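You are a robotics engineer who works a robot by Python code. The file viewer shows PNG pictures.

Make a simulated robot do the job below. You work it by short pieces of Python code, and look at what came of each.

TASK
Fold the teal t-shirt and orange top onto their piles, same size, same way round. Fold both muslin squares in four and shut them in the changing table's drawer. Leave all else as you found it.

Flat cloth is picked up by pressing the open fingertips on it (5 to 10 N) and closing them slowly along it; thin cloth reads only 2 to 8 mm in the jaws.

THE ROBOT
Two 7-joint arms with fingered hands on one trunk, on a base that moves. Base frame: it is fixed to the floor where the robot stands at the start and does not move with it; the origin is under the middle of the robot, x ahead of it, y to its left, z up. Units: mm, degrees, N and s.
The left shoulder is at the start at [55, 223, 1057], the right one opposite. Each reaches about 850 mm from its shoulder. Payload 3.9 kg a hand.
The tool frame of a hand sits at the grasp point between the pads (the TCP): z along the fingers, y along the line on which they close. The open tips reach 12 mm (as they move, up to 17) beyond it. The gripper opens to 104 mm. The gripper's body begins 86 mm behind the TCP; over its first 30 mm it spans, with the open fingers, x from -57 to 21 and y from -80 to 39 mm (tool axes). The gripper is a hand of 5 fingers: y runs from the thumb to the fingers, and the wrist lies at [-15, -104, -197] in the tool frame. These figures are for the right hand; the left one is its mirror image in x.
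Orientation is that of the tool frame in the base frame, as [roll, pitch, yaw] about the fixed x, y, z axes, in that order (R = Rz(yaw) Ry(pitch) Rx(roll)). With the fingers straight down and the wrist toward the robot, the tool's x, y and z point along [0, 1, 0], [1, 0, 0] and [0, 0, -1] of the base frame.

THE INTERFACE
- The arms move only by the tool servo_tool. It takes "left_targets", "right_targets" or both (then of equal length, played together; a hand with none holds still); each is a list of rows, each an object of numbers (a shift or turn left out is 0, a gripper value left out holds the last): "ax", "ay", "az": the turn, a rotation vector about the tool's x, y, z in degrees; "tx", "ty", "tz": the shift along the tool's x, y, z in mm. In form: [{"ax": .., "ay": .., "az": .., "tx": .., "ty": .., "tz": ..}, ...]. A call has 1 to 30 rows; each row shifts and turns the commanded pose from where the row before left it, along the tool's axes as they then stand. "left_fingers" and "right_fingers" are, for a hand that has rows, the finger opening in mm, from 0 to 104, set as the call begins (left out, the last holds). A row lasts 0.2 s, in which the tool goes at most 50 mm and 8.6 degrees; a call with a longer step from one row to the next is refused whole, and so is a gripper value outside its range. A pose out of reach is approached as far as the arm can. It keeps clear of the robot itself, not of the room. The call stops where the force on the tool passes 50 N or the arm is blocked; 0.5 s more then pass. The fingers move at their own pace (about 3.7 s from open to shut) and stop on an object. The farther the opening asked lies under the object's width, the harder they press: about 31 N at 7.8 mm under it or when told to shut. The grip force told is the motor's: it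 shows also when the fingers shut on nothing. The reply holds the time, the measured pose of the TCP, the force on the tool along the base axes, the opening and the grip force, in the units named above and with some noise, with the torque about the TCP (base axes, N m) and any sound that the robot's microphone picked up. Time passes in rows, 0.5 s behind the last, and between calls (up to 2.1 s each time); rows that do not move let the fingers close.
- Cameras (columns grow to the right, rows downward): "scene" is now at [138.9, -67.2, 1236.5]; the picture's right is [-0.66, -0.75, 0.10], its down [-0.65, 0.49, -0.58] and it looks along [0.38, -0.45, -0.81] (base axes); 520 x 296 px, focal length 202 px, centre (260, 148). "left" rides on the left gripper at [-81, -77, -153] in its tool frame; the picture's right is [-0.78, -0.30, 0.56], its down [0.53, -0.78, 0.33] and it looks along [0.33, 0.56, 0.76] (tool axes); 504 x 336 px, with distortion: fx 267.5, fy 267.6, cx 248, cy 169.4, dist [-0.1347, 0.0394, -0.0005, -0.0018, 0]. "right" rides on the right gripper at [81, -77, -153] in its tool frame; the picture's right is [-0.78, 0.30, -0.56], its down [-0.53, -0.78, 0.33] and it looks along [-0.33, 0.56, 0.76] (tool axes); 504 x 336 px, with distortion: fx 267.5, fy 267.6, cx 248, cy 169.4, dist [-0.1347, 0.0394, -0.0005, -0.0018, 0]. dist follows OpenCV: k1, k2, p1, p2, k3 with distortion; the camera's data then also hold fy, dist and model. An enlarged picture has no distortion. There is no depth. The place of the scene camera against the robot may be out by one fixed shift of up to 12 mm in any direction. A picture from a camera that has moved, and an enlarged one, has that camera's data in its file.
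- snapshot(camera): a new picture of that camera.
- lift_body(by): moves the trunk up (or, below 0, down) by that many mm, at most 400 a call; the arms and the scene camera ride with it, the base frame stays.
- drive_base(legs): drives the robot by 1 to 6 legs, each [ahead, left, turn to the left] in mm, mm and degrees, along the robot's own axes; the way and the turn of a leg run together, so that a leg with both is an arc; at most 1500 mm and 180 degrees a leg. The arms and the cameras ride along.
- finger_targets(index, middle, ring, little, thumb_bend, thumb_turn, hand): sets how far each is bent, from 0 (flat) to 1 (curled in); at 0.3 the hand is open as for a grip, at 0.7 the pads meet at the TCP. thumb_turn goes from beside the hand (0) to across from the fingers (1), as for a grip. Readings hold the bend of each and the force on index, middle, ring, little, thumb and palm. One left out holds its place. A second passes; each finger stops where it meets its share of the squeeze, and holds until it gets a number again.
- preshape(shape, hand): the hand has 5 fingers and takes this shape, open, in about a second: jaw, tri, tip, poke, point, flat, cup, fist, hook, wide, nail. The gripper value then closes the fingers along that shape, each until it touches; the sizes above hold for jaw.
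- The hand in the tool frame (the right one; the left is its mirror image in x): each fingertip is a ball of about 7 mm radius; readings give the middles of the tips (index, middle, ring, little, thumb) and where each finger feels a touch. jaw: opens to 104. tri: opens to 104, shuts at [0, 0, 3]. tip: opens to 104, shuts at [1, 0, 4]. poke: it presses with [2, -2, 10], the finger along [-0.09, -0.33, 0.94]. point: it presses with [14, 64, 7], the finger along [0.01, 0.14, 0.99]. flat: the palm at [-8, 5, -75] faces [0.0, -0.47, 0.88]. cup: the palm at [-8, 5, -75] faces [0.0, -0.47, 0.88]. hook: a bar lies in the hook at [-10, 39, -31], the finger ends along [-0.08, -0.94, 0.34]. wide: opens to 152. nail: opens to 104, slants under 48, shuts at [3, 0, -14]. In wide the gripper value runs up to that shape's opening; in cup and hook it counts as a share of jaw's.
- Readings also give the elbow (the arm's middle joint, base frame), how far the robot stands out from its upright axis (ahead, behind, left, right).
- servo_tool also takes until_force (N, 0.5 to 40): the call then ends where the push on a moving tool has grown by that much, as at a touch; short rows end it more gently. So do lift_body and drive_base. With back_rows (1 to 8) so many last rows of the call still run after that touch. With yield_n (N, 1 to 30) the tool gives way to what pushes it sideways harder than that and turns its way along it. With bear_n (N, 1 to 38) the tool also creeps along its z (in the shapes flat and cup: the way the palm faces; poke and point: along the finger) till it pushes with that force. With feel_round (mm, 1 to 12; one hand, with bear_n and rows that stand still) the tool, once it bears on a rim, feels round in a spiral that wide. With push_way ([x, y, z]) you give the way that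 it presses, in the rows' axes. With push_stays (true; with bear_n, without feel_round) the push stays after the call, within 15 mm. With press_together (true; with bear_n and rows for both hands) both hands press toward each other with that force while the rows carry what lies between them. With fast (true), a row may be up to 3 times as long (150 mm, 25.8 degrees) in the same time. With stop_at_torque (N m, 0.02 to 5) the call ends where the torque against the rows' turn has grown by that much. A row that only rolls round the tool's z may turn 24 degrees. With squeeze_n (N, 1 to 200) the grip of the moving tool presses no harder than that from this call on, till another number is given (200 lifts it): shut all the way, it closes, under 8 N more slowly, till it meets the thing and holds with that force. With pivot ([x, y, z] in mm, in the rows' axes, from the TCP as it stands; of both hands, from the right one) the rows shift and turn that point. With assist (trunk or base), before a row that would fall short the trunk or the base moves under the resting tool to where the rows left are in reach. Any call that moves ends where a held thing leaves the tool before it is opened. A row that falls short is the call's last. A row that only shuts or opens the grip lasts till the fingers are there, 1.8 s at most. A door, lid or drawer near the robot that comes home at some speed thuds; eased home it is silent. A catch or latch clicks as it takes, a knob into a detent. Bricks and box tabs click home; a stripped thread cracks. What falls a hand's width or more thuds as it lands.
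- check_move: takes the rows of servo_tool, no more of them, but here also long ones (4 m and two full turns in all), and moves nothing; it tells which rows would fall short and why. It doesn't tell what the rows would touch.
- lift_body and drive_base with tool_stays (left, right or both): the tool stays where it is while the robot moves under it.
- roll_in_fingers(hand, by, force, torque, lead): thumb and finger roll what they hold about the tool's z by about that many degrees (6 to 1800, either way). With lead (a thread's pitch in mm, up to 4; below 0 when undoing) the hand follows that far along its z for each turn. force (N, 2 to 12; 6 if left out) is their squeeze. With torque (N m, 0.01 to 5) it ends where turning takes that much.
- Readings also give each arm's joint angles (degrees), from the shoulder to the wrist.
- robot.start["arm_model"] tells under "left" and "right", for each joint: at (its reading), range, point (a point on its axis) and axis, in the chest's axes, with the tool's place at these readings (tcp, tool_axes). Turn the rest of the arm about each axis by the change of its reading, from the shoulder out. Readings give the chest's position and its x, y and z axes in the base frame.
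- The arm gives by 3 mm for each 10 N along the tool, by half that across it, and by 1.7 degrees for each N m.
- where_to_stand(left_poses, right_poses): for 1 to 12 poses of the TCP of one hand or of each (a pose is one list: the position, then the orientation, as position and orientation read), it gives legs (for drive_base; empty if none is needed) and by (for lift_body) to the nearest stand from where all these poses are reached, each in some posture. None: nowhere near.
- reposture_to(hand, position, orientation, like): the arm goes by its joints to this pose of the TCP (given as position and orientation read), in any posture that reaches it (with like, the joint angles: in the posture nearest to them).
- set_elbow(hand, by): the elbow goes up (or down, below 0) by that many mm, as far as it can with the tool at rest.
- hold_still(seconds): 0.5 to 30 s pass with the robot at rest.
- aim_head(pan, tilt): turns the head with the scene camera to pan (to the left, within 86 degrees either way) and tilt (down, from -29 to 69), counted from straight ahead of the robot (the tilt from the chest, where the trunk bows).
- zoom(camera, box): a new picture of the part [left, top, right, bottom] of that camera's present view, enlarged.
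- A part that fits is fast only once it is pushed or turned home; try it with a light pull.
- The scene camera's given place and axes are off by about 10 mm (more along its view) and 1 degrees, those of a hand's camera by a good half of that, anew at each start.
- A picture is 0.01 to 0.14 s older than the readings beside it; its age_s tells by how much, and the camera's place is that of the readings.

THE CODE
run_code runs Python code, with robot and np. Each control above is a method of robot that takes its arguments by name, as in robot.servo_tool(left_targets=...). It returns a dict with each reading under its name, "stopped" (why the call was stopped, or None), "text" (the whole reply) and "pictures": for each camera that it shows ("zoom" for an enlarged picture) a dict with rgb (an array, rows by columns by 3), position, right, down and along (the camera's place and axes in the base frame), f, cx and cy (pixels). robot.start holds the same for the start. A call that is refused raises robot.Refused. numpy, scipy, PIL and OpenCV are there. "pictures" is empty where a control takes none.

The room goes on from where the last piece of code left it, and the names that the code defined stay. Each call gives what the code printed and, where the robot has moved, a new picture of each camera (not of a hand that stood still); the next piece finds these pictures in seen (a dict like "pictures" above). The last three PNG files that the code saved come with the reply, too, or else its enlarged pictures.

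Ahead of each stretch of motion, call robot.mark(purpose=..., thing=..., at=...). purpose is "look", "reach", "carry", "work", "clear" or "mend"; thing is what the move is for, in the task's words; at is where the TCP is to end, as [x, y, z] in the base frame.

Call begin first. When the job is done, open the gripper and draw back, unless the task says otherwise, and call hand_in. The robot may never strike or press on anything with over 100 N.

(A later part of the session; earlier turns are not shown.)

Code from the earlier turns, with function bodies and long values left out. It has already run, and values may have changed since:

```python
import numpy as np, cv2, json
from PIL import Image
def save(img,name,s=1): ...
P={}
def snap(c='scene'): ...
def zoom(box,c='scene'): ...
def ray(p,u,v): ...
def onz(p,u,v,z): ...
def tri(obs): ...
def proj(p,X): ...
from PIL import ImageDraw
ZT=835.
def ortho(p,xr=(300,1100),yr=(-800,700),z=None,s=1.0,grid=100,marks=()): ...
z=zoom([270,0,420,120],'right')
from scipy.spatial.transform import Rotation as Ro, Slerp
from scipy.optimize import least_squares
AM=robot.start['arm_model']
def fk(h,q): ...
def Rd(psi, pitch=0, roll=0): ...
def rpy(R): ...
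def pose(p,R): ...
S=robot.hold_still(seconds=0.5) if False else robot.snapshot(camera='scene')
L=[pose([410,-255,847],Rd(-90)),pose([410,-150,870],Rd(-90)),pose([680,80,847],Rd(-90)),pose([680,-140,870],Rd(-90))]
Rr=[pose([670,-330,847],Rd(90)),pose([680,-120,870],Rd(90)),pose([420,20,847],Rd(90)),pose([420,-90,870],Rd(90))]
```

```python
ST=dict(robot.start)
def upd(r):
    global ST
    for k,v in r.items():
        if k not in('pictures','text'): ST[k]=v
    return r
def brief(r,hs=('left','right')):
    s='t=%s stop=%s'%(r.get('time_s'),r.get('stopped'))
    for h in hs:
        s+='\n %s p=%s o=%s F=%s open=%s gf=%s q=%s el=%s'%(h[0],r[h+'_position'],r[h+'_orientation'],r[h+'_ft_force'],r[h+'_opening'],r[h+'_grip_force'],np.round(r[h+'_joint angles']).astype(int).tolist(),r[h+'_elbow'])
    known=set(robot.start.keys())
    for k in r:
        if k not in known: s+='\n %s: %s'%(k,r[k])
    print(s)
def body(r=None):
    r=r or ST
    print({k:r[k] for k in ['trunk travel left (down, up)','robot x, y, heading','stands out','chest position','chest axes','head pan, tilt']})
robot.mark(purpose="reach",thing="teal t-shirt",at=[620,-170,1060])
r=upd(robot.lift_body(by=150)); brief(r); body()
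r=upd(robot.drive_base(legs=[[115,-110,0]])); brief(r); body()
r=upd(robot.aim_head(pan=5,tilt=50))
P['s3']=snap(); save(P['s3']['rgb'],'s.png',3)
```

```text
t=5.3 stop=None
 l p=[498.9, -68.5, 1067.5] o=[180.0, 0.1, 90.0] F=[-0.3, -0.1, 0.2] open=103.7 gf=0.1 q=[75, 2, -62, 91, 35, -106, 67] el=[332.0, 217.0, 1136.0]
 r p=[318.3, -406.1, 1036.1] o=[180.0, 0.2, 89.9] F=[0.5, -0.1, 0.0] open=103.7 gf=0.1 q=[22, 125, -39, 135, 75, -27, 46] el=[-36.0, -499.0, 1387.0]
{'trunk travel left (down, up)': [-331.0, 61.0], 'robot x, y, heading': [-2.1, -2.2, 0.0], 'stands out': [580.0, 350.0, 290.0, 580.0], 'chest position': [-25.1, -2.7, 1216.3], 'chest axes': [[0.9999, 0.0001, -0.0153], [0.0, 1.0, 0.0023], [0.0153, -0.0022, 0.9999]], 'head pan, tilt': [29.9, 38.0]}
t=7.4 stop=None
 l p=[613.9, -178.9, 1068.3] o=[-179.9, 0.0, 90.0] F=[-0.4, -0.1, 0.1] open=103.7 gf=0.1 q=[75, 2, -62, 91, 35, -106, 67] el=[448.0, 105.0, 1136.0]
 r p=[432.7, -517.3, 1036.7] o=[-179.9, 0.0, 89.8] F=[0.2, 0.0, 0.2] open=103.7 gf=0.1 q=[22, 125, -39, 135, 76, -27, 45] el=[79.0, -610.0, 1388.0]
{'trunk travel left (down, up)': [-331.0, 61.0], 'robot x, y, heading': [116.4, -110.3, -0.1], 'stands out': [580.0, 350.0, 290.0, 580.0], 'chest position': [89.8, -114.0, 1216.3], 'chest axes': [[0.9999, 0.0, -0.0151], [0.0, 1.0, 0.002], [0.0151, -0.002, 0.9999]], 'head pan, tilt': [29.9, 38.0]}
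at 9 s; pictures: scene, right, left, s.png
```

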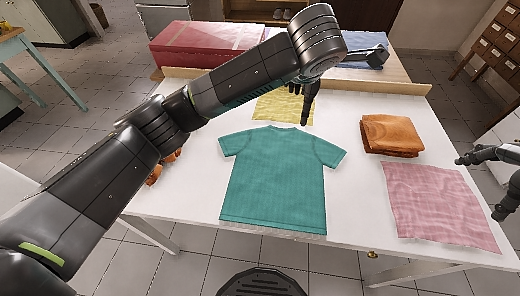

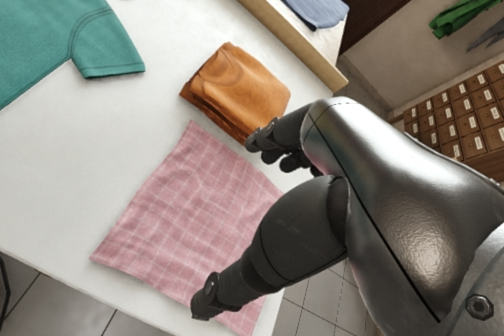

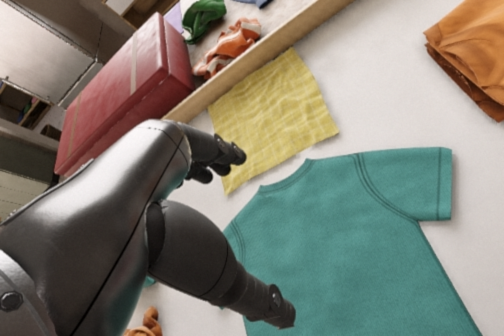

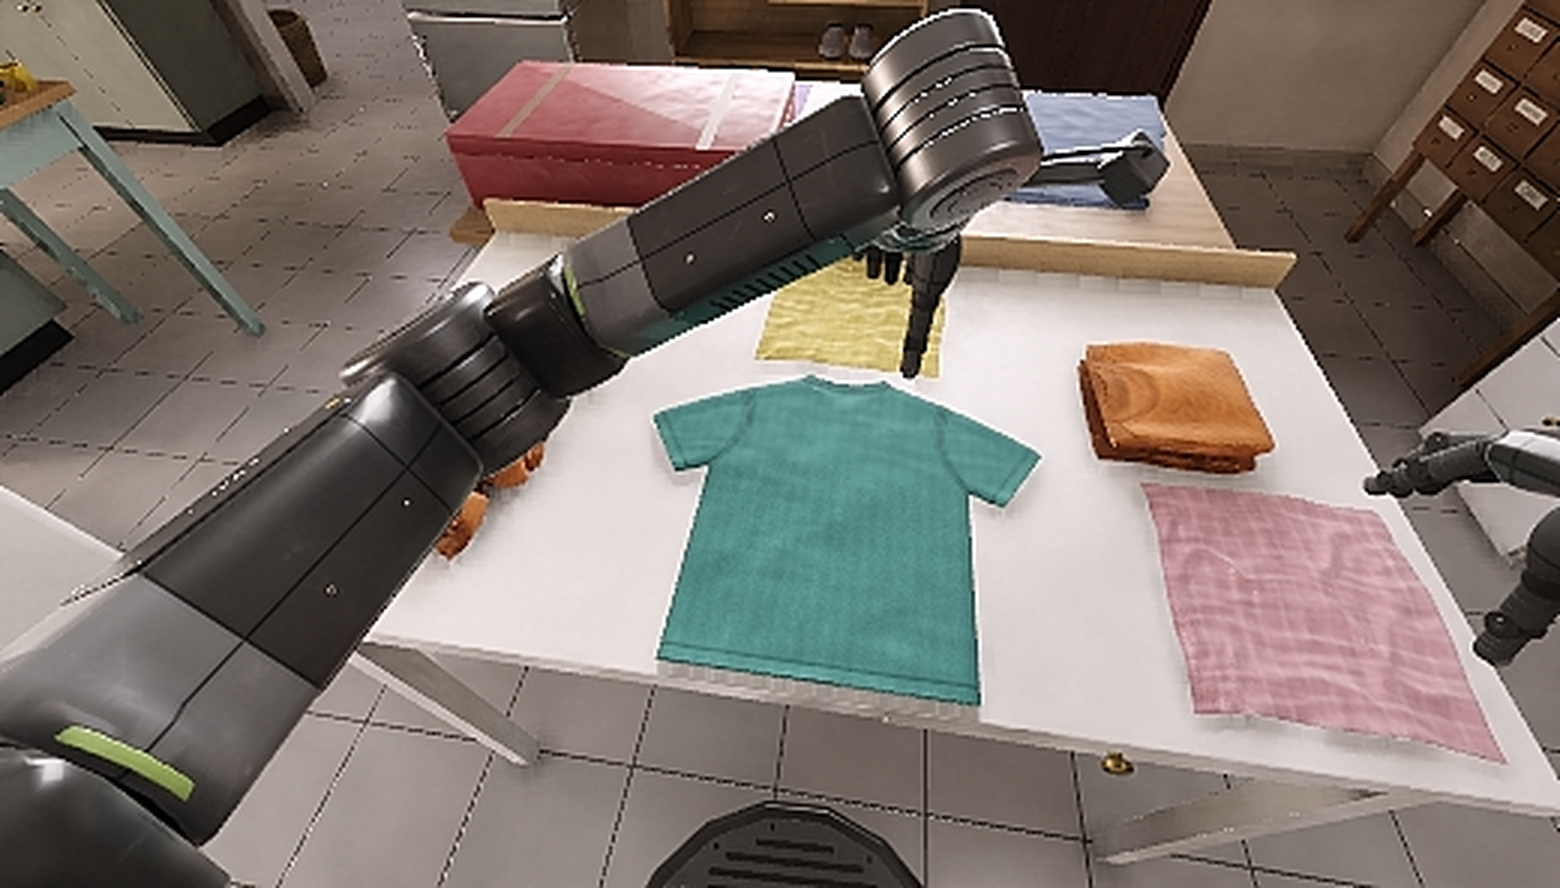

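```python
def tiles(cam,xr,yr,z=None,mag=4):
    z=ZT if z is None else z
    p=snap(cam);H,W=p['rgb'].shape[:2]
    g=np.array([[x,y,zz] for x in np.linspace(*xr,15) for y in np.linspace(*yr,15) for zz in (z,)])
    u,v=proj(p,g);ok=u>-9000
    u0,u1=max(0,u[ok].min()-3),min(W,u[ok].max()+3);v0,v1=max(0,v[ok].min()-3),min(H,v[ok].max()+3)
    w,h=W/mag,H/mag;out=[]
    nx=max(1,int(np.ceil((u1-u0-w)/(w*0.9)))+1);ny=max(1,int(np.ceil((v1-v0-h)/(h*0.9)))+1)
    us=np.linspace(u0,u1-w,nx) if nx>1 else [np.clip((u0+u1-w)/2,0,W-w)]
    vs=np.linspace(v0,v1-h,ny) if ny>1 else [np.clip((v0+v1-h)/2,0,H-h)]
    for a in us:
        for b in vs: out.append(zoom([float(a),float(b),float(min(W,a+w)),float(min(H,b+h))],cam))
    return [p]+out
def orthoT(T,xr,yr,z=None,s=2.0,grid=50,marks=(),lines=()):
    z=ZT if z is None else z
    xs=np.arange(xr[1],xr[0],-1/s); ys=np.arange(yr[1],yr[0],-1/s)
    X,Y=np.meshgrid(xs,ys,indexing='ij');G=np.stack([X,Y,np.full_like(X,z)],-1)
    img=ortho(T[0],xr,yr,z,s,grid=0)
    for p in T[1:]:
        u,v=proj(p,G);H,W=p['rgb'].shape[:2];ok=(u>2)&(u<W-2)&(v>2)&(v<H-2)
        t=cv2.remap(np.ascontiguousarray(p['rgb']),(u-0.5).astype(np.float32),(v-0.5).astype(np.float32),cv2.INTER_CUBIC)
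        img[ok]=t[ok]
    im=Image.fromarray(img);d=ImageDraw.Draw(im,'RGBA')
    if grid:
        for x in range(int(np.ceil(xr[0]/grid)*grid),int(xr[1])+1,grid):
            r=(xr[1]-x)*s;d.line([(0,r),(im.width,r)],fill=(0,0,255,55));d.text((2,r+1),str(x),fill=(255,0,0,255))
        for y in range(int(np.ceil(yr[0]/grid)*grid),int(yr[1])+1,grid):
            c=(yr[1]-y)*s;d.line([(c,0),(c,im.height)],fill=(0,0,255,55));d.text((c+2,2),str(y),fill=(255,0,0,255))
    for m in marks:
        r=(xr[1]-m[0])*s;c=(yr[1]-m[1])*s;d.ellipse([c-4,r-4,c+4,r+4],outline=(255,0,255,255),width=2)
    for L in lines:
        d.line([((yr[1]-m[1])*s,(xr[1]-m[0])*s) for m in L],fill=(255,0,255,200),width=1)
    return np.array(im)
TS={}
TS['shirt0']=tiles('scene',(350,1060),(-780,150),mag=4);print(len(TS['shirt0']))
save(orthoT(TS['shirt0'],(350,820),(-400,150),s=2),'a.png')
TS['opR']=tiles('right',(620,950),(-720,-400),mag=3)
TS['shL']=tiles('left',(500,1060),(-400,150),mag=2)
save(orthoT(TS['shL'],(350,820),(-400,150),s=2),'b.png')
save(np.hstack([orthoT(TS['shirt0'],(350,950),(-780,-380),s=1.6),orthoT(TS['opR'],(350,950),(-780,-380),s=1.6)]),'c.png')
```

```text
10
at 9 s; pictures: a.png, b.png, c.png
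```

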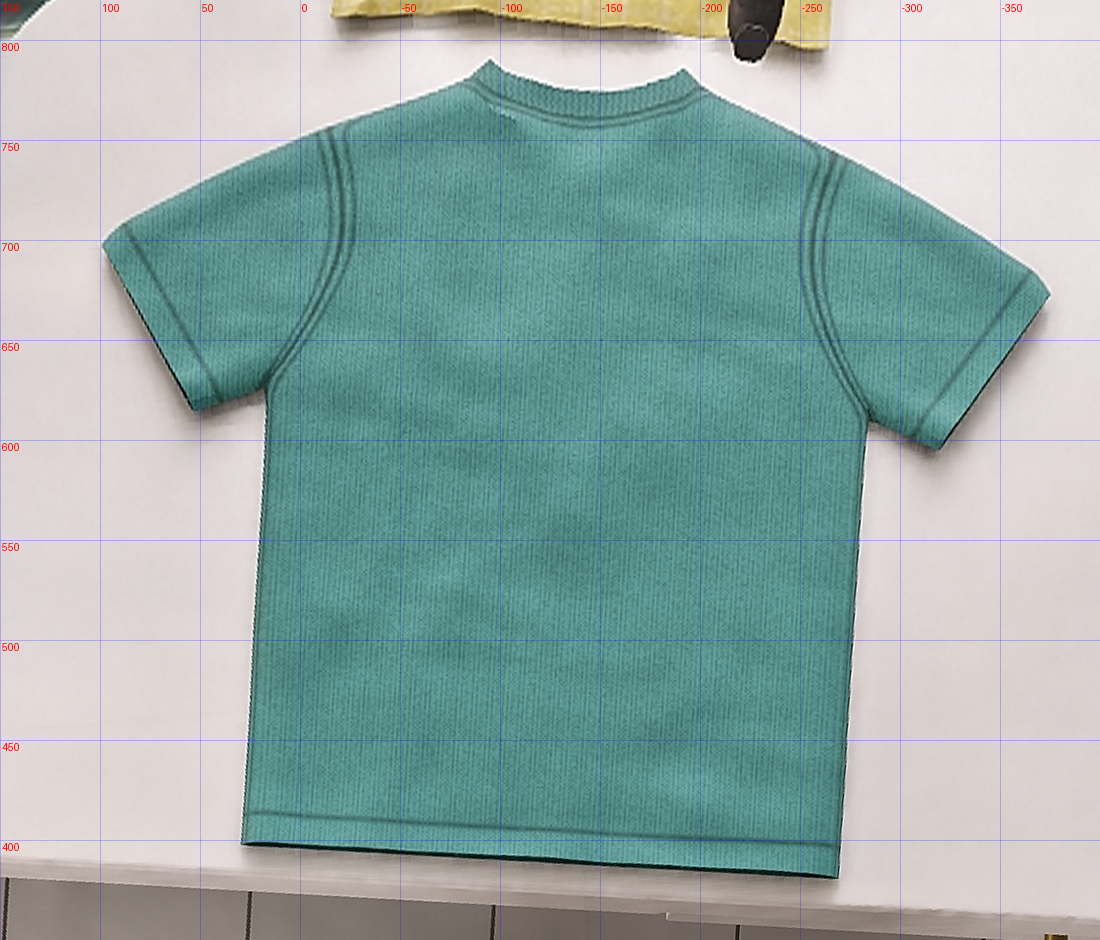

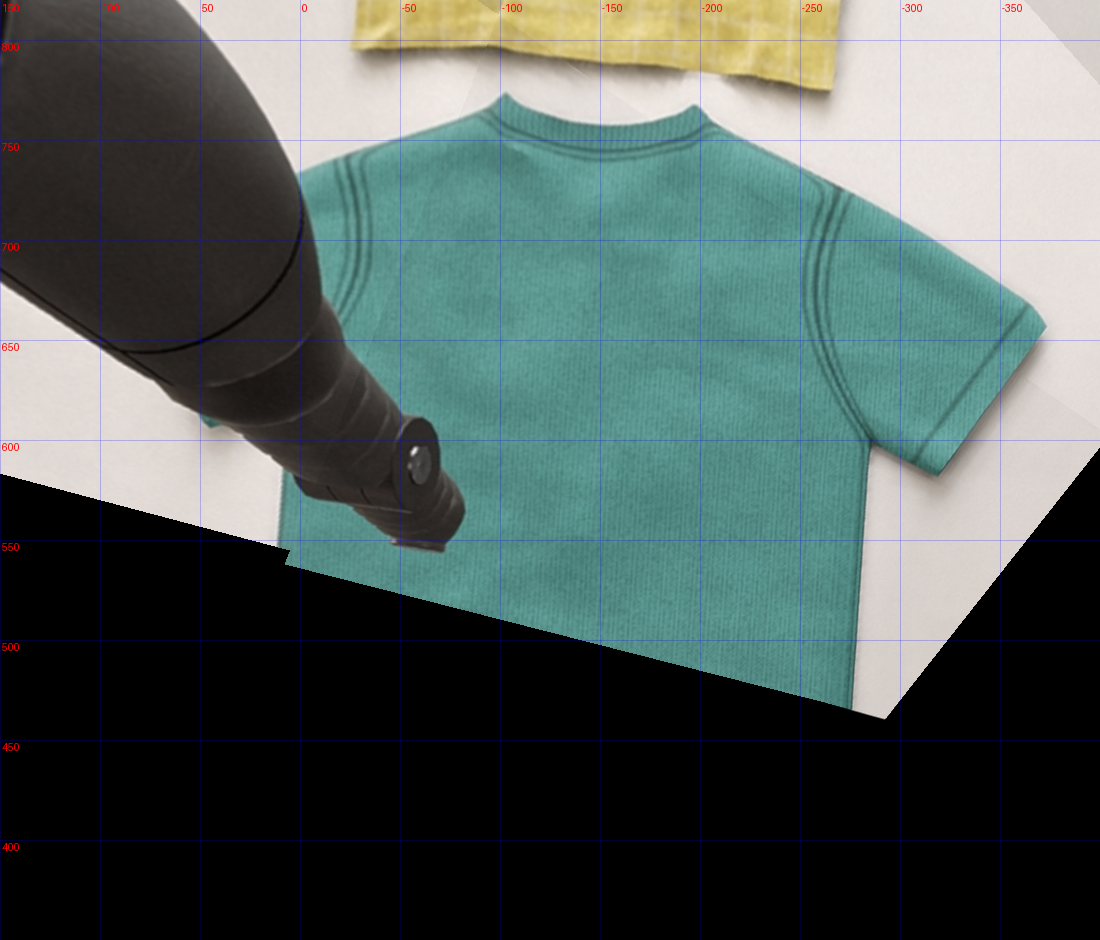

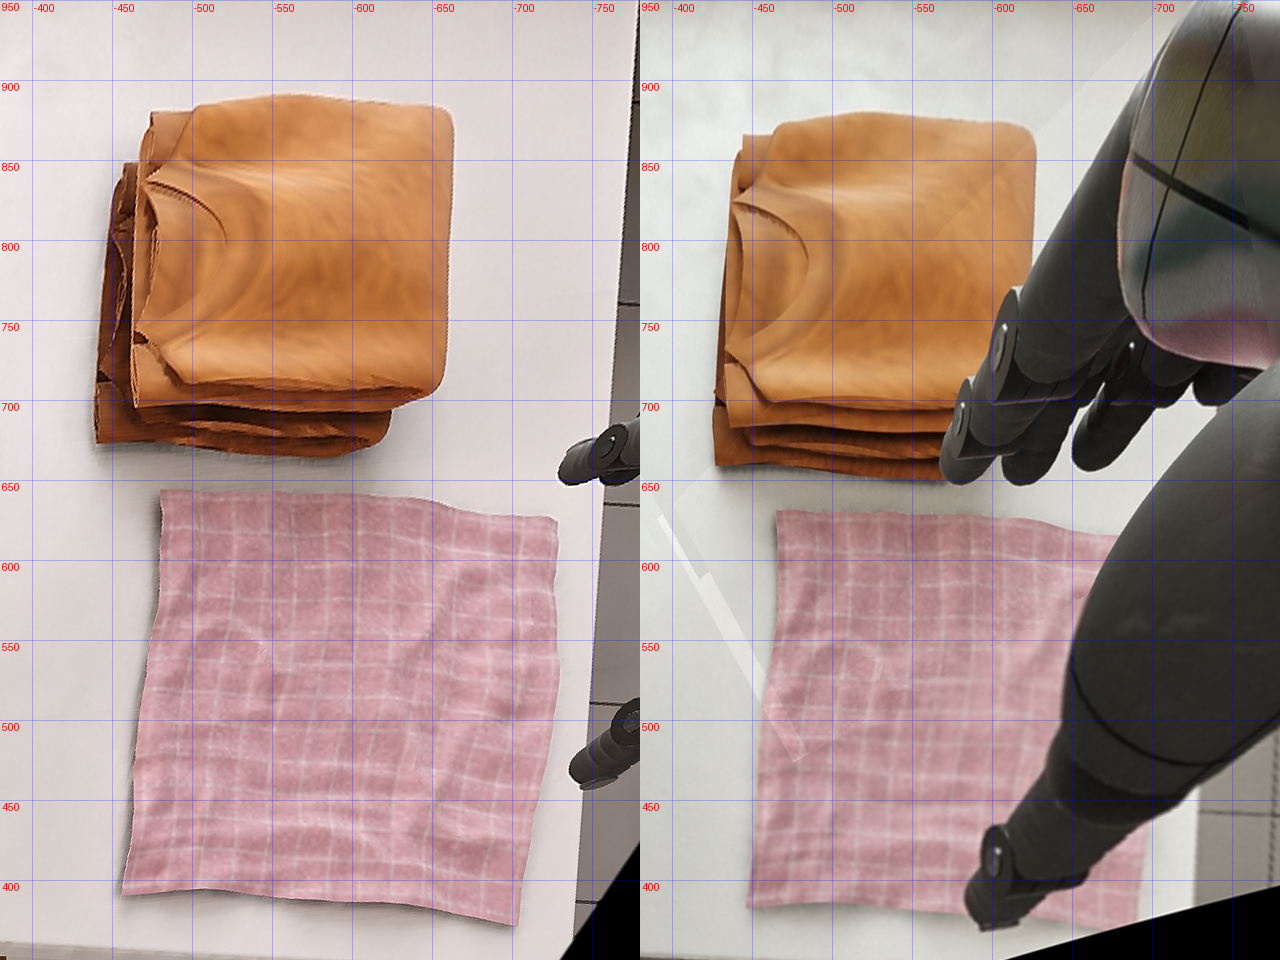

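```python
def cur(h):
    return np.array(ST[h+'_position'],float),Ro.from_euler('xyz',ST[h+'_orientation'],degrees=True).as_matrix()
def torows(p0,R0,poses):
    rows=[];p,R=p0,R0
    for q,Q in poses:
        t=R.T@(np.array(q,float)-p);a=Ro.from_matrix(R.T@Q).as_rotvec(degrees=True)
        rows.append(dict(tx=float(t[0]),ty=float(t[1]),tz=float(t[2]),ax=float(a[0]),ay=float(a[1]),az=float(a[2])));p,R=np.array(q,float),Q
    return rows
from scipy.interpolate import PchipInterpolator
def plan(W,v=40,w=7.5,n=None,ease=True,start=None):
    # W: {hand:[(p,R),...]} with equally many waypoints; smooth path through them, both hands in step
    hs=list(W);K=len(W[hs[0]]);full={h:[(start[h] if start else cur(h))]+[(np.array(p,float),R) for p,R in W[h]] for h in hs}
    seg=np.zeros(K)
    for h in hs:
        for i in range(K):
            a,b=full[h][i],full[h][i+1]
            seg[i]=max(seg[i],np.linalg.norm(b[0]-a[0])/v,np.degrees(Ro.from_matrix(a[1].T@b[1]).magnitude())/w,1e-3)
    T=np.r_[0,np.cumsum(seg)]
    N=n or max(1,int(np.ceil(T[-1]*(1.2 if ease else 1))))
    while True:
        s=np.linspace(0,1,N+1)[1:]
        if ease: s=s-0.6*np.sin(2*np.pi*s)/(2*np.pi)*0.6
        t=np.clip(s*T[-1],0,T[-1]);out={};rows={};ok=True
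        for h in hs:
            Pp=np.array([f[0] for f in full[h]])
            pp=PchipInterpolator(T,Pp)(t) if K>1 else Pp[0]+np.outer(t/T[-1],Pp[1]-Pp[0])
            RR=Slerp(T,Ro.from_matrix([f[1] for f in full[h]]))(t).as_matrix()
            out[h]=list(zip(pp,RR));rows[h]=torows(*full[h][0],out[h])
            for r in rows[h]:
                if np.linalg.norm([r['tx'],r['ty'],r['tz']])>49 or np.linalg.norm([r['ax'],r['ay'],r['az']])>8.4: ok=False
        if ok: return rows,out
        N+=1
def check(W,**k):
    rows,_=plan(W,**k);n=len(list(rows.values())[0])
    if n>30: rows,_=plan(W,**{**k,'v':48,'w':8.2,'ease':False});n=len(list(rows.values())[0])
    if n>30:
        rows={h:torows(*cur(h),W[h]) for h in W}
    r=robot.check_move(**{h+'_targets':rows[h] for h in rows});print(n,'rows:',r['text']);return r
def go(W,fingers=None,v=40,w=7.5,n=None,ease=True,quiet=False,**kw):
    rows,_=plan(W,v,w,n,ease);N=len(list(rows.values())[0]);k=int(np.ceil(N/30));m=int(np.ceil(N/k))
    for i in range(0,N,m):
        a={h+'_targets':rows[h][i:i+m] for h in rows}
        if fingers and i==0:
            for h in fingers: a[h+'_fingers']=fingers[h]
        r=upd(robot.servo_tool(**a,**kw))
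        if r['stopped']: break
    if not quiet: brief(r,list(W))
    return r
def chest(): return np.array(ST['chest position']),np.array(ST['chest axes']).T
def ik(h,p,R,q0=None,ch=None,reg=0.02):
    c,C=ch or chest();pl=C.T@(np.array(p,float)-c);Rl=C.T@R;rg=np.array(AM[h]['range'])
    q0=np.clip(np.array(q0 if q0 is not None else ST[h+'_joint angles'],float),rg[:,0]+.1,rg[:,1]-.1)
    def f(q):
        a,A,_=fk(h,q);return np.r_[a-pl,200*Ro.from_matrix(A@Rl.T).as_rotvec(),reg*(q-q0)]
    s=least_squares(f,q0,bounds=(rg[:,0],rg[:,1]));a,A,pts=fk(h,s.x)
    return s.x,np.linalg.norm(s.fun[:6]),C@pts[3]+c
W={'left':[([405,-250,915],Rd(-93))],'right':[([660,-325,915],Rd(80))]}
check(W)
rows,out=plan(W)
for h in W:
    q=None
    for p,R in out[h]: q,e,el=ik(h,p,R,q)
    print(h,q.round(),round(e,1),el.round())
```

```text
16 rows: every row is in reach
left fingertips at the last pose, as now bent (base frame): [[396.0, -307.0, 913.0], [413.0, -309.0, 912.0], [430.0, -310.0, 916.0], [445.0, -308.0, 935.0], [408.0, -190.0, 914.0]]
right fingertips at the last pose, as now bent (base frame): [[664.0, -266.0, 913.0], [681.0, -268.0, 912.0], [698.0, -271.0, 916.0], [712.0, -275.0, 935.0], [650.0, -382.0, 914.0]]
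left [ 59.  10. -77. 107.  63. -67.  -3.] 0.0 [ 407.  149. 1047.]
right [-66. 147.  32.  81. 164. -35. -84.] 33.6 [ 393. -505. 1311.]
at 9 s; pictures: scene
```

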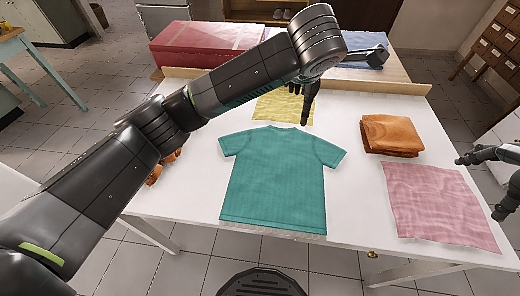

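```python
rng=np.random.default_rng(0)
def margin(h,q):
    rg=np.array(AM[h]['range']);return np.minimum(q-rg[:,0],rg[:,1]-q)
def sols(h,p,R,n=60,ch=None):
    rg=np.array(AM[h]['range']);out=[]
    for i in range(n):
        q,e,el=ik(h,p,R,rng.uniform(rg[:,0],rg[:,1]),ch,reg=0.002)
        if e<1.5: out.append((q.round(),el.round(),round(margin(h,q).min())))
    return sorted(out,key=lambda s:s[1][2])
for s in sols('right',[660,-325,915],Rd(80),50): print(s)
```

```text
(array([  48.,    4.,   12.,   67., -147.,  111.,  102.]), array([ 380., -363., 1007.]), 4)
(array([  47.,   16.,   -7.,   67.,   55., -102.,  -68.]), array([ 370., -424., 1013.]), 13)
(array([  50.,   -2.,   23.,   67., -160.,  115.,   95.]), array([ 388., -330., 1015.]), 0)
(array([  50.,   -3.,   24.,   67.,   19., -115.,  -86.]), array([ 389., -326., 1016.]), 0)
(array([  48.,   20.,  -13.,   67., -119.,   99.,  114.]), array([ 368., -442., 1019.]), 16)
(array([  48.,   21.,  -15.,   67., -117.,   98.,  114.]), array([ 368., -447., 1022.]), 17)
(array([ 49.,  24., -20.,  67.,  67., -95., -64.]), array([ 367., -460., 1028.]), 20)
(array([ 52.,  30., -32.,  67.,  78., -88., -62.]), array([ 366., -488., 1049.]), 27)
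(array([ 56.,  34., -41.,  67.,  85., -83., -61.]), array([ 366., -505., 1067.]), 32)
(array([  62.,  -17.,   55.,   67.,  -19., -115., -107.]), array([ 412., -256., 1071.]), 0)
(array([ 62., -17.,  55.,  67., 162., 115.,  73.]), array([ 412., -256., 1071.]), 0)
(array([  68.,  -20.,   68.,   67.,  -32., -112., -115.]), array([ 421., -240., 1101.]), 3)
(array([ 69.,  41., -69.,  67., -75.,  70., 117.]), array([ 372., -535., 1124.]), 45)
(array([ 71.,  41., -73.,  67., -73.,  68., 117.]), array([ 374., -537., 1132.]), 47)
(array([ 77., -22.,  85.,  67., 132., 106.,  58.]), array([ 431., -231., 1144.]), 1)
(array([ 83., -22.,  96.,  67., 123., 101.,  54.]), array([ 437., -231., 1172.]), 1)
(array([ 84.,  42., -98.,  67., 125., -58., -68.]), array([ 383., -540., 1182.]), 39)
(array([ 102.,  -13.,  135.,   67.,  -89.,  -80., -132.]), array([ 447., -274., 1266.]), 10)
(array([104., -11., 140.,  67.,  87.,  77.,  48.]), array([ 447., -284., 1275.]), 7)
(array([ 107.,   30., -147.,   67.,   -4.,   46.,   86.]), array([ 411., -491., 1279.]), 0)
(array([ 107.,   30., -147.,   67.,   -4.,   46.,   86.]), array([ 411., -491., 1279.]), 0)
(array([ 107.,   -8.,  147.,   67., -100.,  -73., -132.]), array([ 447., -302., 1289.]), 0)
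(array([107.,  -8., 147.,  67.,  80.,  73.,  48.]), array([ 447., -302., 1289.]), 0)
(array([107.,  -8., 147.,  67.,  80.,  73.,  48.]), array([ 447., -302., 1289.]), 0)
(array([107.,  -8., 147.,  67.,  80.,  73.,  48.]), array([ 447., -302., 1289.]), 0)
at 9 s; pictures: none, as the robot has not moved
```

```python
def jpath(h,q1,n=8):
    c,C=chest();q0=np.array(ST[h+'_joint angles'])
    for s in np.linspace(0,1,n+1):
        a,A,pts=fk(h,q0+(np.array(q1)-q0)*s);print((C@a+c).round(),(C@A)[:,2].round(2),(C@pts[3]+c).round())
jpath('right',[56,34,-41,67,85,-83,-61])
robot.mark(purpose="reach",thing="teal t-shirt, right hem corner",at=[405,-255,900])
r=go({'left':[([405,-255,900],Rd(-93))]},fingers={'left':45})
print(r['left_fingertips'])
r=upd(robot.aim_head(pan=20,tilt=42))
```

```text
[ 432. -516. 1039.] [ 0. -0. -1.] [  78. -610. 1388.]
[ 470. -544. 1029.] [ 0.03 -0.05 -1.  ] [  90. -640. 1332.]
[ 505. -561. 1012.] [ 0.04 -0.09 -1.  ] [ 113. -658. 1274.]
[ 538. -563.  990.] [ 0.03 -0.1  -0.99] [ 145. -663. 1219.]
[ 570. -548.  966.] [ 0.01 -0.11 -0.99] [ 185. -655. 1169.]
[ 601. -516.  944.] [-0.01 -0.1  -1.  ] [ 230. -635. 1128.]
[ 628. -468.  927.] [-0.02 -0.08 -1.  ] [ 278. -602. 1097.]
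[ 650. -405.  918.] [-0.01 -0.05 -1.  ] [ 324. -559. 1077.]
[ 663. -331.  918.] [ 0. -0. -1.] [ 366. -507. 1069.]
t=12.9 stop=None
 l p=[405.0, -253.8, 900.2] o=[180.0, -0.2, -2.8] F=[-0.1, -0.3, -0.2] open=44.6 gf=0.0 q=[63, 11, -84, 106, 64, -60, 0] el=[419.0, 153.0, 1068.0]
 left joints allow a turn about the tool's z of: [120.0, -90.0]
[[-6.0, 30.5, 4.1], [11.3, 30.2, 3.6], [27.0, 30.3, 0.2], [42.4, 32.9, -12.0], [-0.5, -29.9, 2.6]]
at 14 s; pictures: scene, left
```

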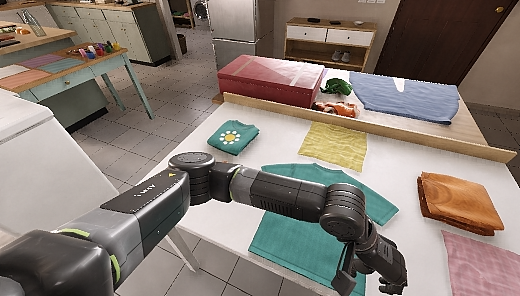

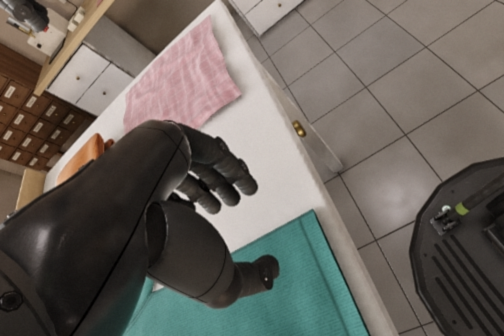

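```python
TS['tp']=tiles('scene',(650,1000),(100,450),mag=5)
z=zoom([195,110,275,162]);P['tpz']=z;save(z['rgb'],'a.png',2.5)
save(np.hstack([orthoT(TS['tp'],(620,1000),(100,450),z=zz,s=2) for zz in (835,880)]),'b.png')
TS['yel']=tiles('scene',(750,1080),(-320,30),mag=4)
save(orthoT(TS['yel'],(720,1100),(-330,50)),'c.png')
```

```text
at 14 s; pictures: a.png, b.png, c.png
```

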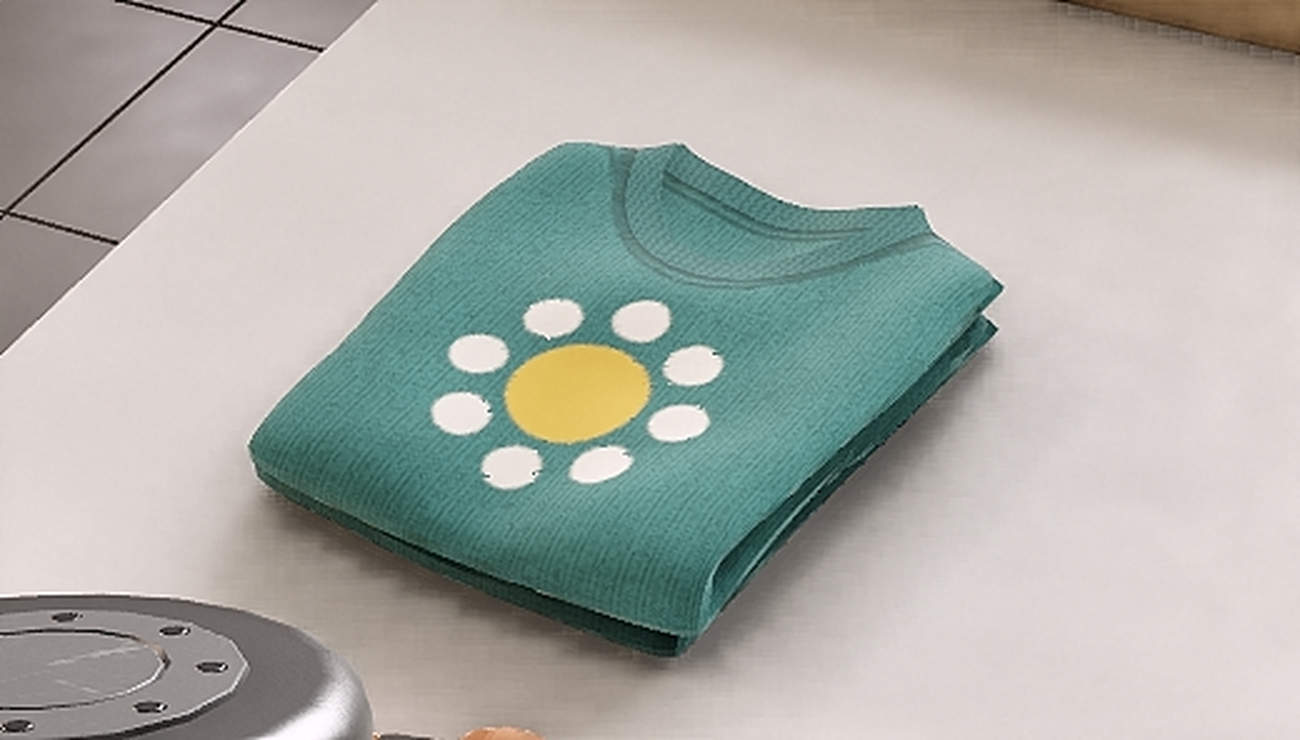

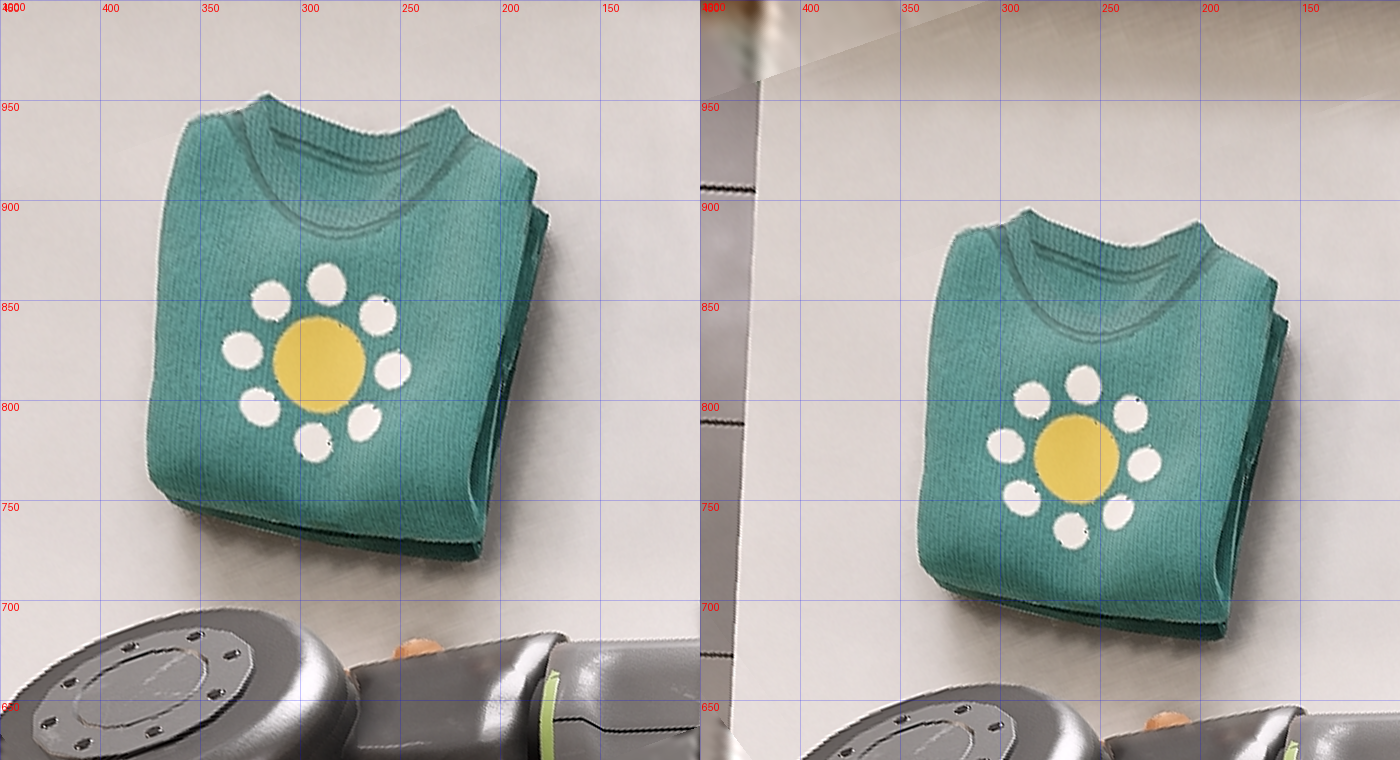

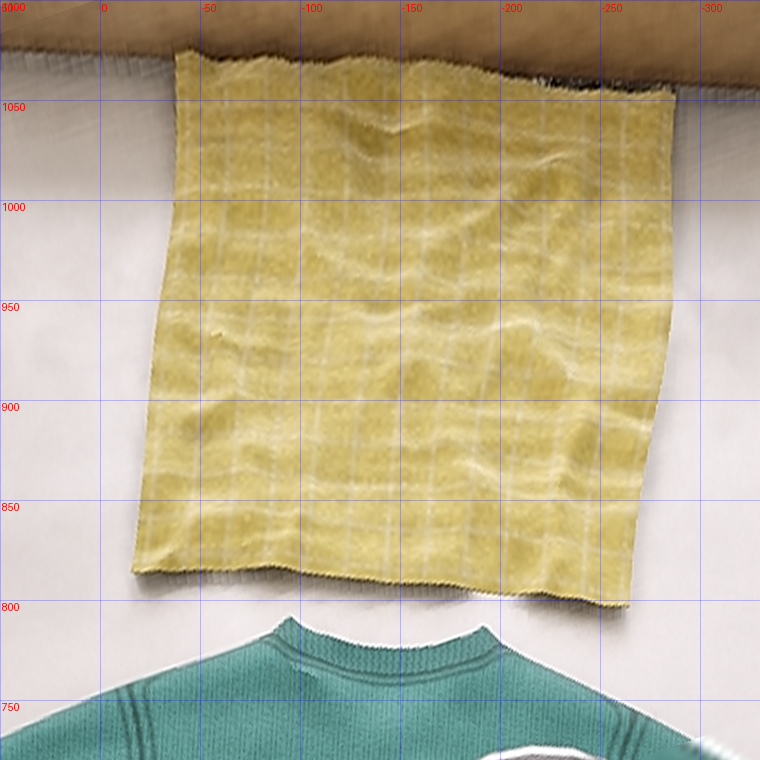

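```python
robot.mark(purpose="reach",thing="teal t-shirt, right sleeve",at=[660,-325,915])
r=upd(robot.reposture_to(hand='right',position=[660,-325,915],orientation=rpy(Rd(82)),like=[56,34,-41,67,85,-83,-61]));brief(r)
r=upd(robot.aim_head(pan=-10,tilt=55))
def tips(h):
    p,R=cur(h);return p+np.array(ST[h+'_fingertips'])@R.T
def draw(p,pts,s=2,rad=7):
    im=Image.fromarray(p['rgb']).resize((p['rgb'].shape[1]*s,p['rgb'].shape[0]*s),Image.LANCZOS);d=ImageDraw.Draw(im)
    for X in pts:
        u,v=proj(p,X);r_=rad*p['f']/np.linalg.norm(np.array(X)-p['position'])*s
        d.ellipse([u*s-r_,v*s-r_,u*s+r_,v*s+r_],outline=(255,0,0))
    return np.array(im)
P['l1']=snap('left');P['r1']=snap('right');P['s4']=snap()
save(draw(P['l1'],tips('left')),'a.png');save(draw(P['r1'],tips('right')),'b.png')
u,v=proj(P['s4'],tips('right').mean(0));z=zoom([u-50,v-30,u+50,v+30]);P['zr']=z
u,v=proj(P['s4'],tips('left').mean(0));z2=zoom([u-50,v-30,u+50,v+30]);P['zl']=z2
save(np.vstack([draw(z,tips('right')),draw(z2,tips('left'))]),'c.png')
```

```text
t=18.3 stop=None
 l p=[406.0, -253.9, 900.1] o=[180.0, -0.2, -2.8] F=[-0.4, -0.4, 0.0] open=44.6 gf=0.1 q=[64, 11, -84, 106, 64, -60, 0] el=[419.0, 153.0, 1068.0]
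 r p=[660.1, -325.3, 914.5] o=[-180.0, 0.1, 172.0] F=[-0.2, -0.3, -0.2] open=103.7 gf=0.1 q=[56, 33, -41, 67, 85, -84, -63] el=[368.0, -503.0, 1067.0]
at 20 s; pictures: scene, right, a.png, b.png, c.png
```

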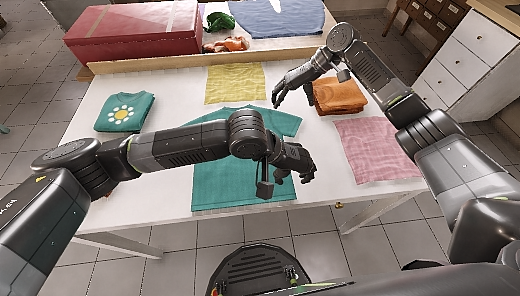

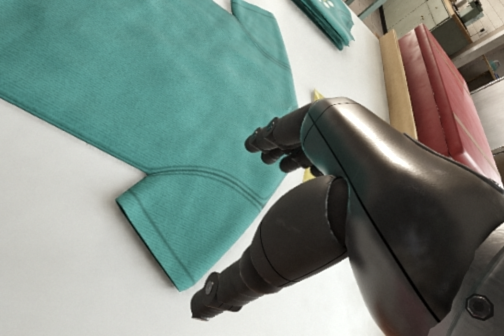

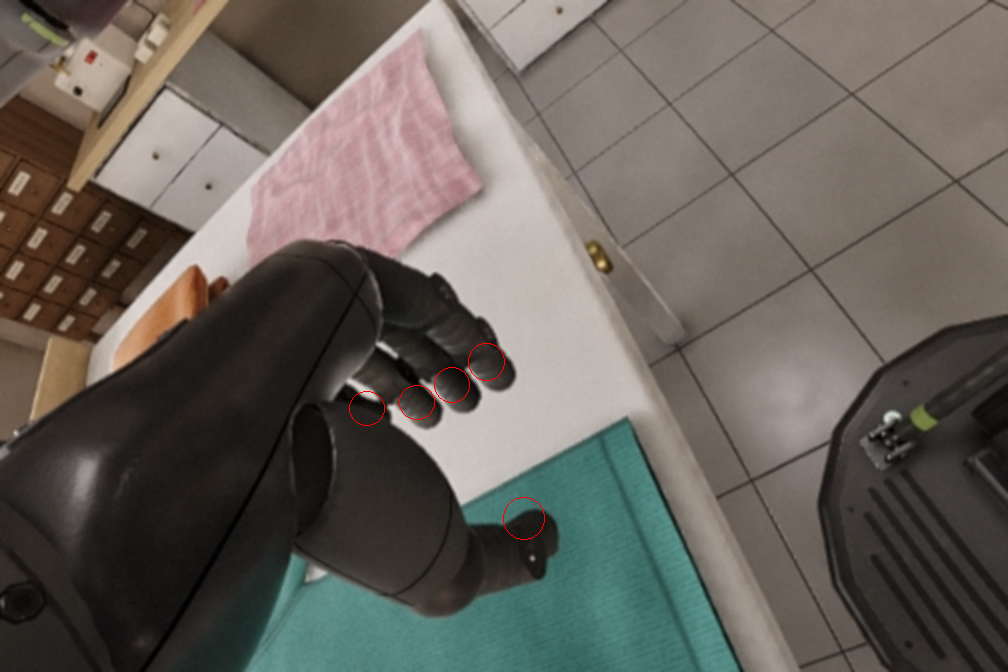

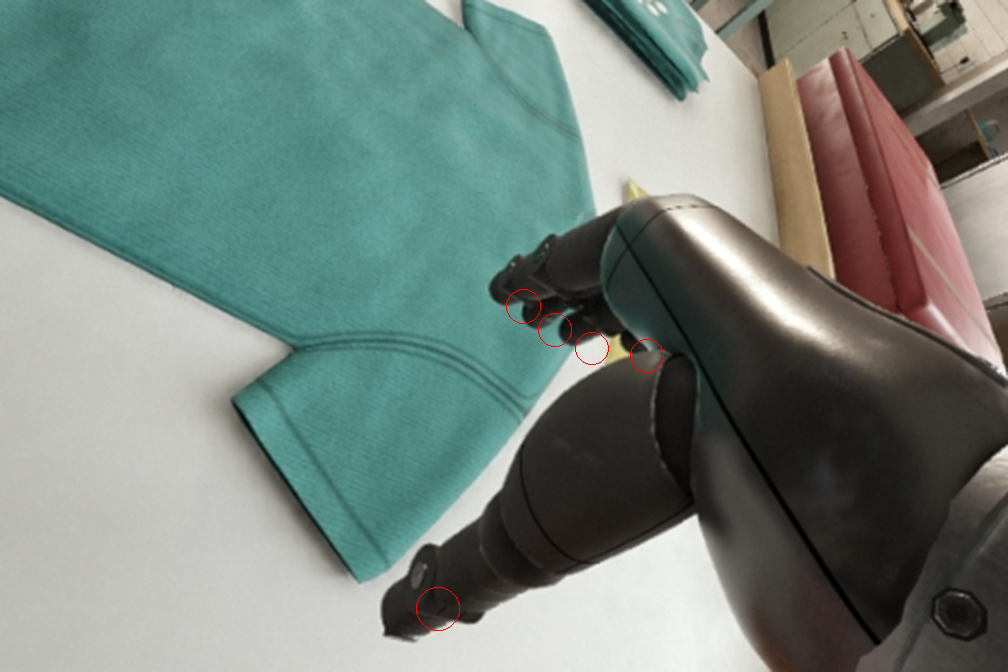

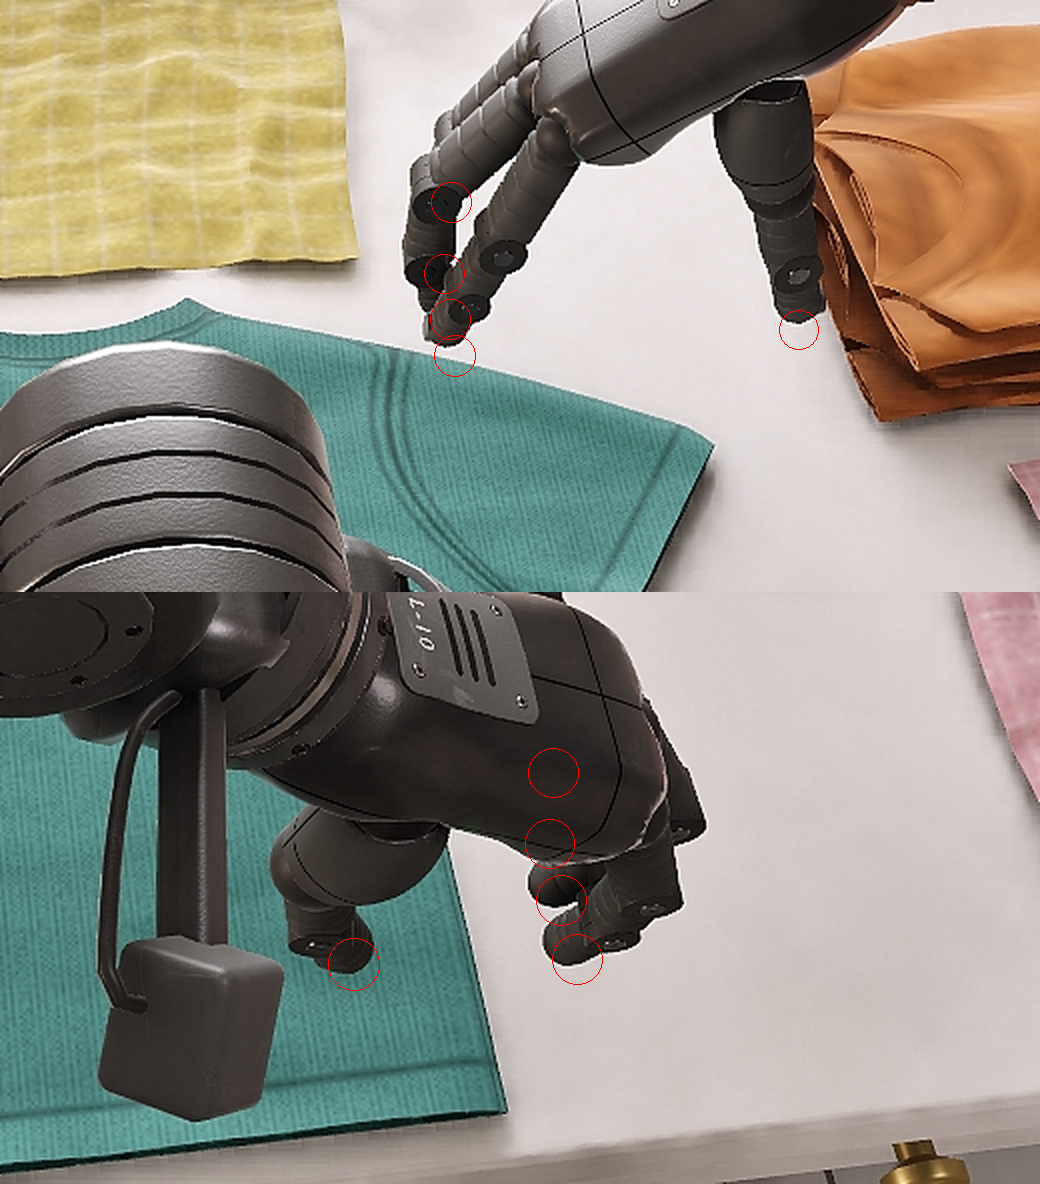

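```python
OBS=[]  # (camera kind, picture, name or known point, u, v)
def oo(kind,p,name,x,y,z=835.):
    u,v=proj(p,[x,y,z]);OBS.append((kind,p,name,float(u),float(v)))
for n_,x,y in [('hemL',397.5,29),('hemR',381,-269),('cL',790,-95),('cR',785.5,-192),('sRt',672.5,-375),('sRl',595.5,-320),('aR',609.5,-284),('sLt',697.5,99),('sLl',615,53.5),('yNL',812,-15.5),('yNR',795,-264),('pFL',643.75,-480),('pNL',390.6,-456.3),('pNR',371.3,-703.8),('pFR',625,-728)]: oo('scene',TS['shirt0'][0],n_,x,y)
for n_,x,y in [('cL',773.5,-103),('cR',767.5,-197.5),('sRt',657,-373),('sRl',582,-319),('aR',598.5,-285.5),('yNL',795.5,-25.5),('yNR',774.5,-266)]: oo('left',TS['shL'][0],n_,x,y)
for n_,x,y in [('pFL',630.6,-465.6),('pNL',382.5,-446.3)]: oo('right',TS['opR'][0],n_,x,y)
def op(kind,p,s,L):
    for n_,u,v in L: OBS.append((kind,p,n_,u/s,v/s))
tl,tr=tips('left'),tips('right')
op('right',P['r1'],2,[('sRl',232,399),('sRt',361,582),('aR',294,348),('sLt',546,27),('yNL',630,179),(tr[0],506,288),(tr[1],540,314),(tr[2],577,332),(tr[4],403,613)])
op('left',P['l1'],2,[('hemR',627,418),('pNL',484,188),('pNR',420,29),('knob',599,256),(tl[0],496,372),(tl[1],461,393),(tl[2],425,410),(tl[4],536,531)])
op('right',P['r0'],1,[('hemR',94,87),('knob',192,215)])
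op('right',P['rz0'],2,[('pFL',325,406),('sRt',106,143)])
op('scene',P['zr'],2,[('cR',189,298),('sRt',714,446),('yNR',358,259),('pFL',1007,463),(tr[0],443,326),(tr[4],802,303)])
op('scene',P['zl'],2,[('hemR',507,1112-592),(tl[0],567,940-592),(tl[1],551,884-592),(tl[4],348,950-592)])
op('scene',P['s0'],3,[('hemL',328,632),('hemR',717,424),('sRt',629,206),('sRl',627,265),('sLt',84,393),('pFL',722,189),('pFR',876,141),('yNR',480,185),('knob',838,413)])
op('scene',P['s1'],3,[('hemL',736,649),('hemR',1148,670),('pFL',1248,421),('sRt',1129,404),('knob',1304,742)])
CAL={k:np.zeros(6) for k in ('scene','left','right')};SH=np.zeros(3)
def corr(p,kind,c=None,sh=None):
    if p.get('cal'): return p
    c=CAL[kind] if c is None else c;sh=SH if sh is None else sh
    B=np.array([p['right'],p['down'],p['along']]).T;B2=B@Ro.from_rotvec(c[3:],degrees=True).as_matrix()
    q=dict(p);q['position']=np.array(p['position'])+B@c[:3]+(sh if kind=='scene' else 0);q['right'],q['down'],q['along']=B2.T;q['cal']=True;return q
def bundle(zfix=None):
    global SH
    names=sorted({o[2] for o in OBS if isinstance(o[2],str)})
    X0={n_:tri([(o[1],o[3],o[4]) for o in OBS if isinstance(o[2],str) and o[2]==n_])[0] if n_=='knob' else onz(*[(o[1],o[3],o[4]) for o in OBS if isinstance(o[2],str) and o[2]==n_][0],835) for n_ in names}
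    x0=np.r_[np.zeros(21),837,np.concatenate([X0[n_] for n_ in names])]
    def f(x,show=False):
        C={'scene':x[:6],'left':x[6:12],'right':x[12:18]};X={n_:x[22+3*i:25+3*i] for i,n_ in enumerate(names)};res=[]
        for kind,p,n_,u,v in OBS:
            q=corr(p,kind,C[kind],x[18:21]);Y=X[n_] if isinstance(n_,str) else n_;a,b=proj(q,Y);d=np.linalg.norm(Y-q['position'])
            e=np.array([a-u,b-v])*d/p['f'];sig=np.hypot(1.0 if isinstance(n_,str) else 1.5,0.4*d/max(p['f'],300));res+=list(e/sig)
            if show and np.abs(e).max()>2.5: print(kind,n_,e.round(1))
        res+=list(x[:3]/[6,6,10])+list(x[3:6]/0.8)+list(x[6:9]/5)+list(x[9:12]/0.6)+list(x[12:15]/5)+list(x[15:18]/0.6)+list(x[18:21]/6)
        res+=[(X[n_][2]-x[21])/2 for n_ in names if n_!='knob' and n_[0]!='_']
        if zfix: res.append((x[21]-zfix)/0.7)
        return np.array(res)
    s=least_squares(f,x0,loss='soft_l1');x=s.x;f(x,True)
    CAL.update(scene=x[:6],left=x[6:12],right=x[12:18]);SH=x[18:21]
    print({k:v.round(2).tolist() for k,v in CAL.items()},SH.round(1),'z',x[21].round(1),'cost',s.cost)
    return {n_:x[22+3*i:25+3*i].round(1) for i,n_ in enumerate(names)}
F=bundle();print(F)
```

```text
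{'scene': [4.82, -4.72, 5.23, -0.63, -0.55, 0.35], 'left': [-3.11, -3.04, 1.49, 0.14, -0.23, -0.54], 'right': [6.4, 6.06, 10.25, 0.01, 0.32, 0.37]} [-4.4 -3.2 -2. ] z 824.1 cost 23.132820459233592
{'aR': array([ 607.5, -286. ,  823.1]), 'cL': array([787.6, -95.6, 824.1]), 'cR': array([ 782.3, -193.3,  823.8]), 'hemL': array([395.6,  28.6, 823.8]), 'hemR': array([ 379.2, -271.2,  822.3]), 'knob': array([ 358.2, -418.9,  740.1]), 'pFL': array([ 637.8, -479.2,  827.3]), 'pFR': array([ 619.8, -725.3,  823.4]), 'pNL': array([ 387.8, -458.5,  824.2]), 'pNR': array([ 368.5, -705.8,  823.2]), 'sLl': array([614.2,  53.8, 824.1]), 'sLt': array([693.2,  99.4, 825.9]), 'sRl': array([ 591. , -320.5,  824.5]), 'sRt': array([ 669.3, -375.8,  824. ]), 'yNL': array([809. , -15.6, 824.4]), 'yNR': array([ 790.2, -264. ,  824.8])}
at 20 s; pictures: none, as the robot has not moved
```

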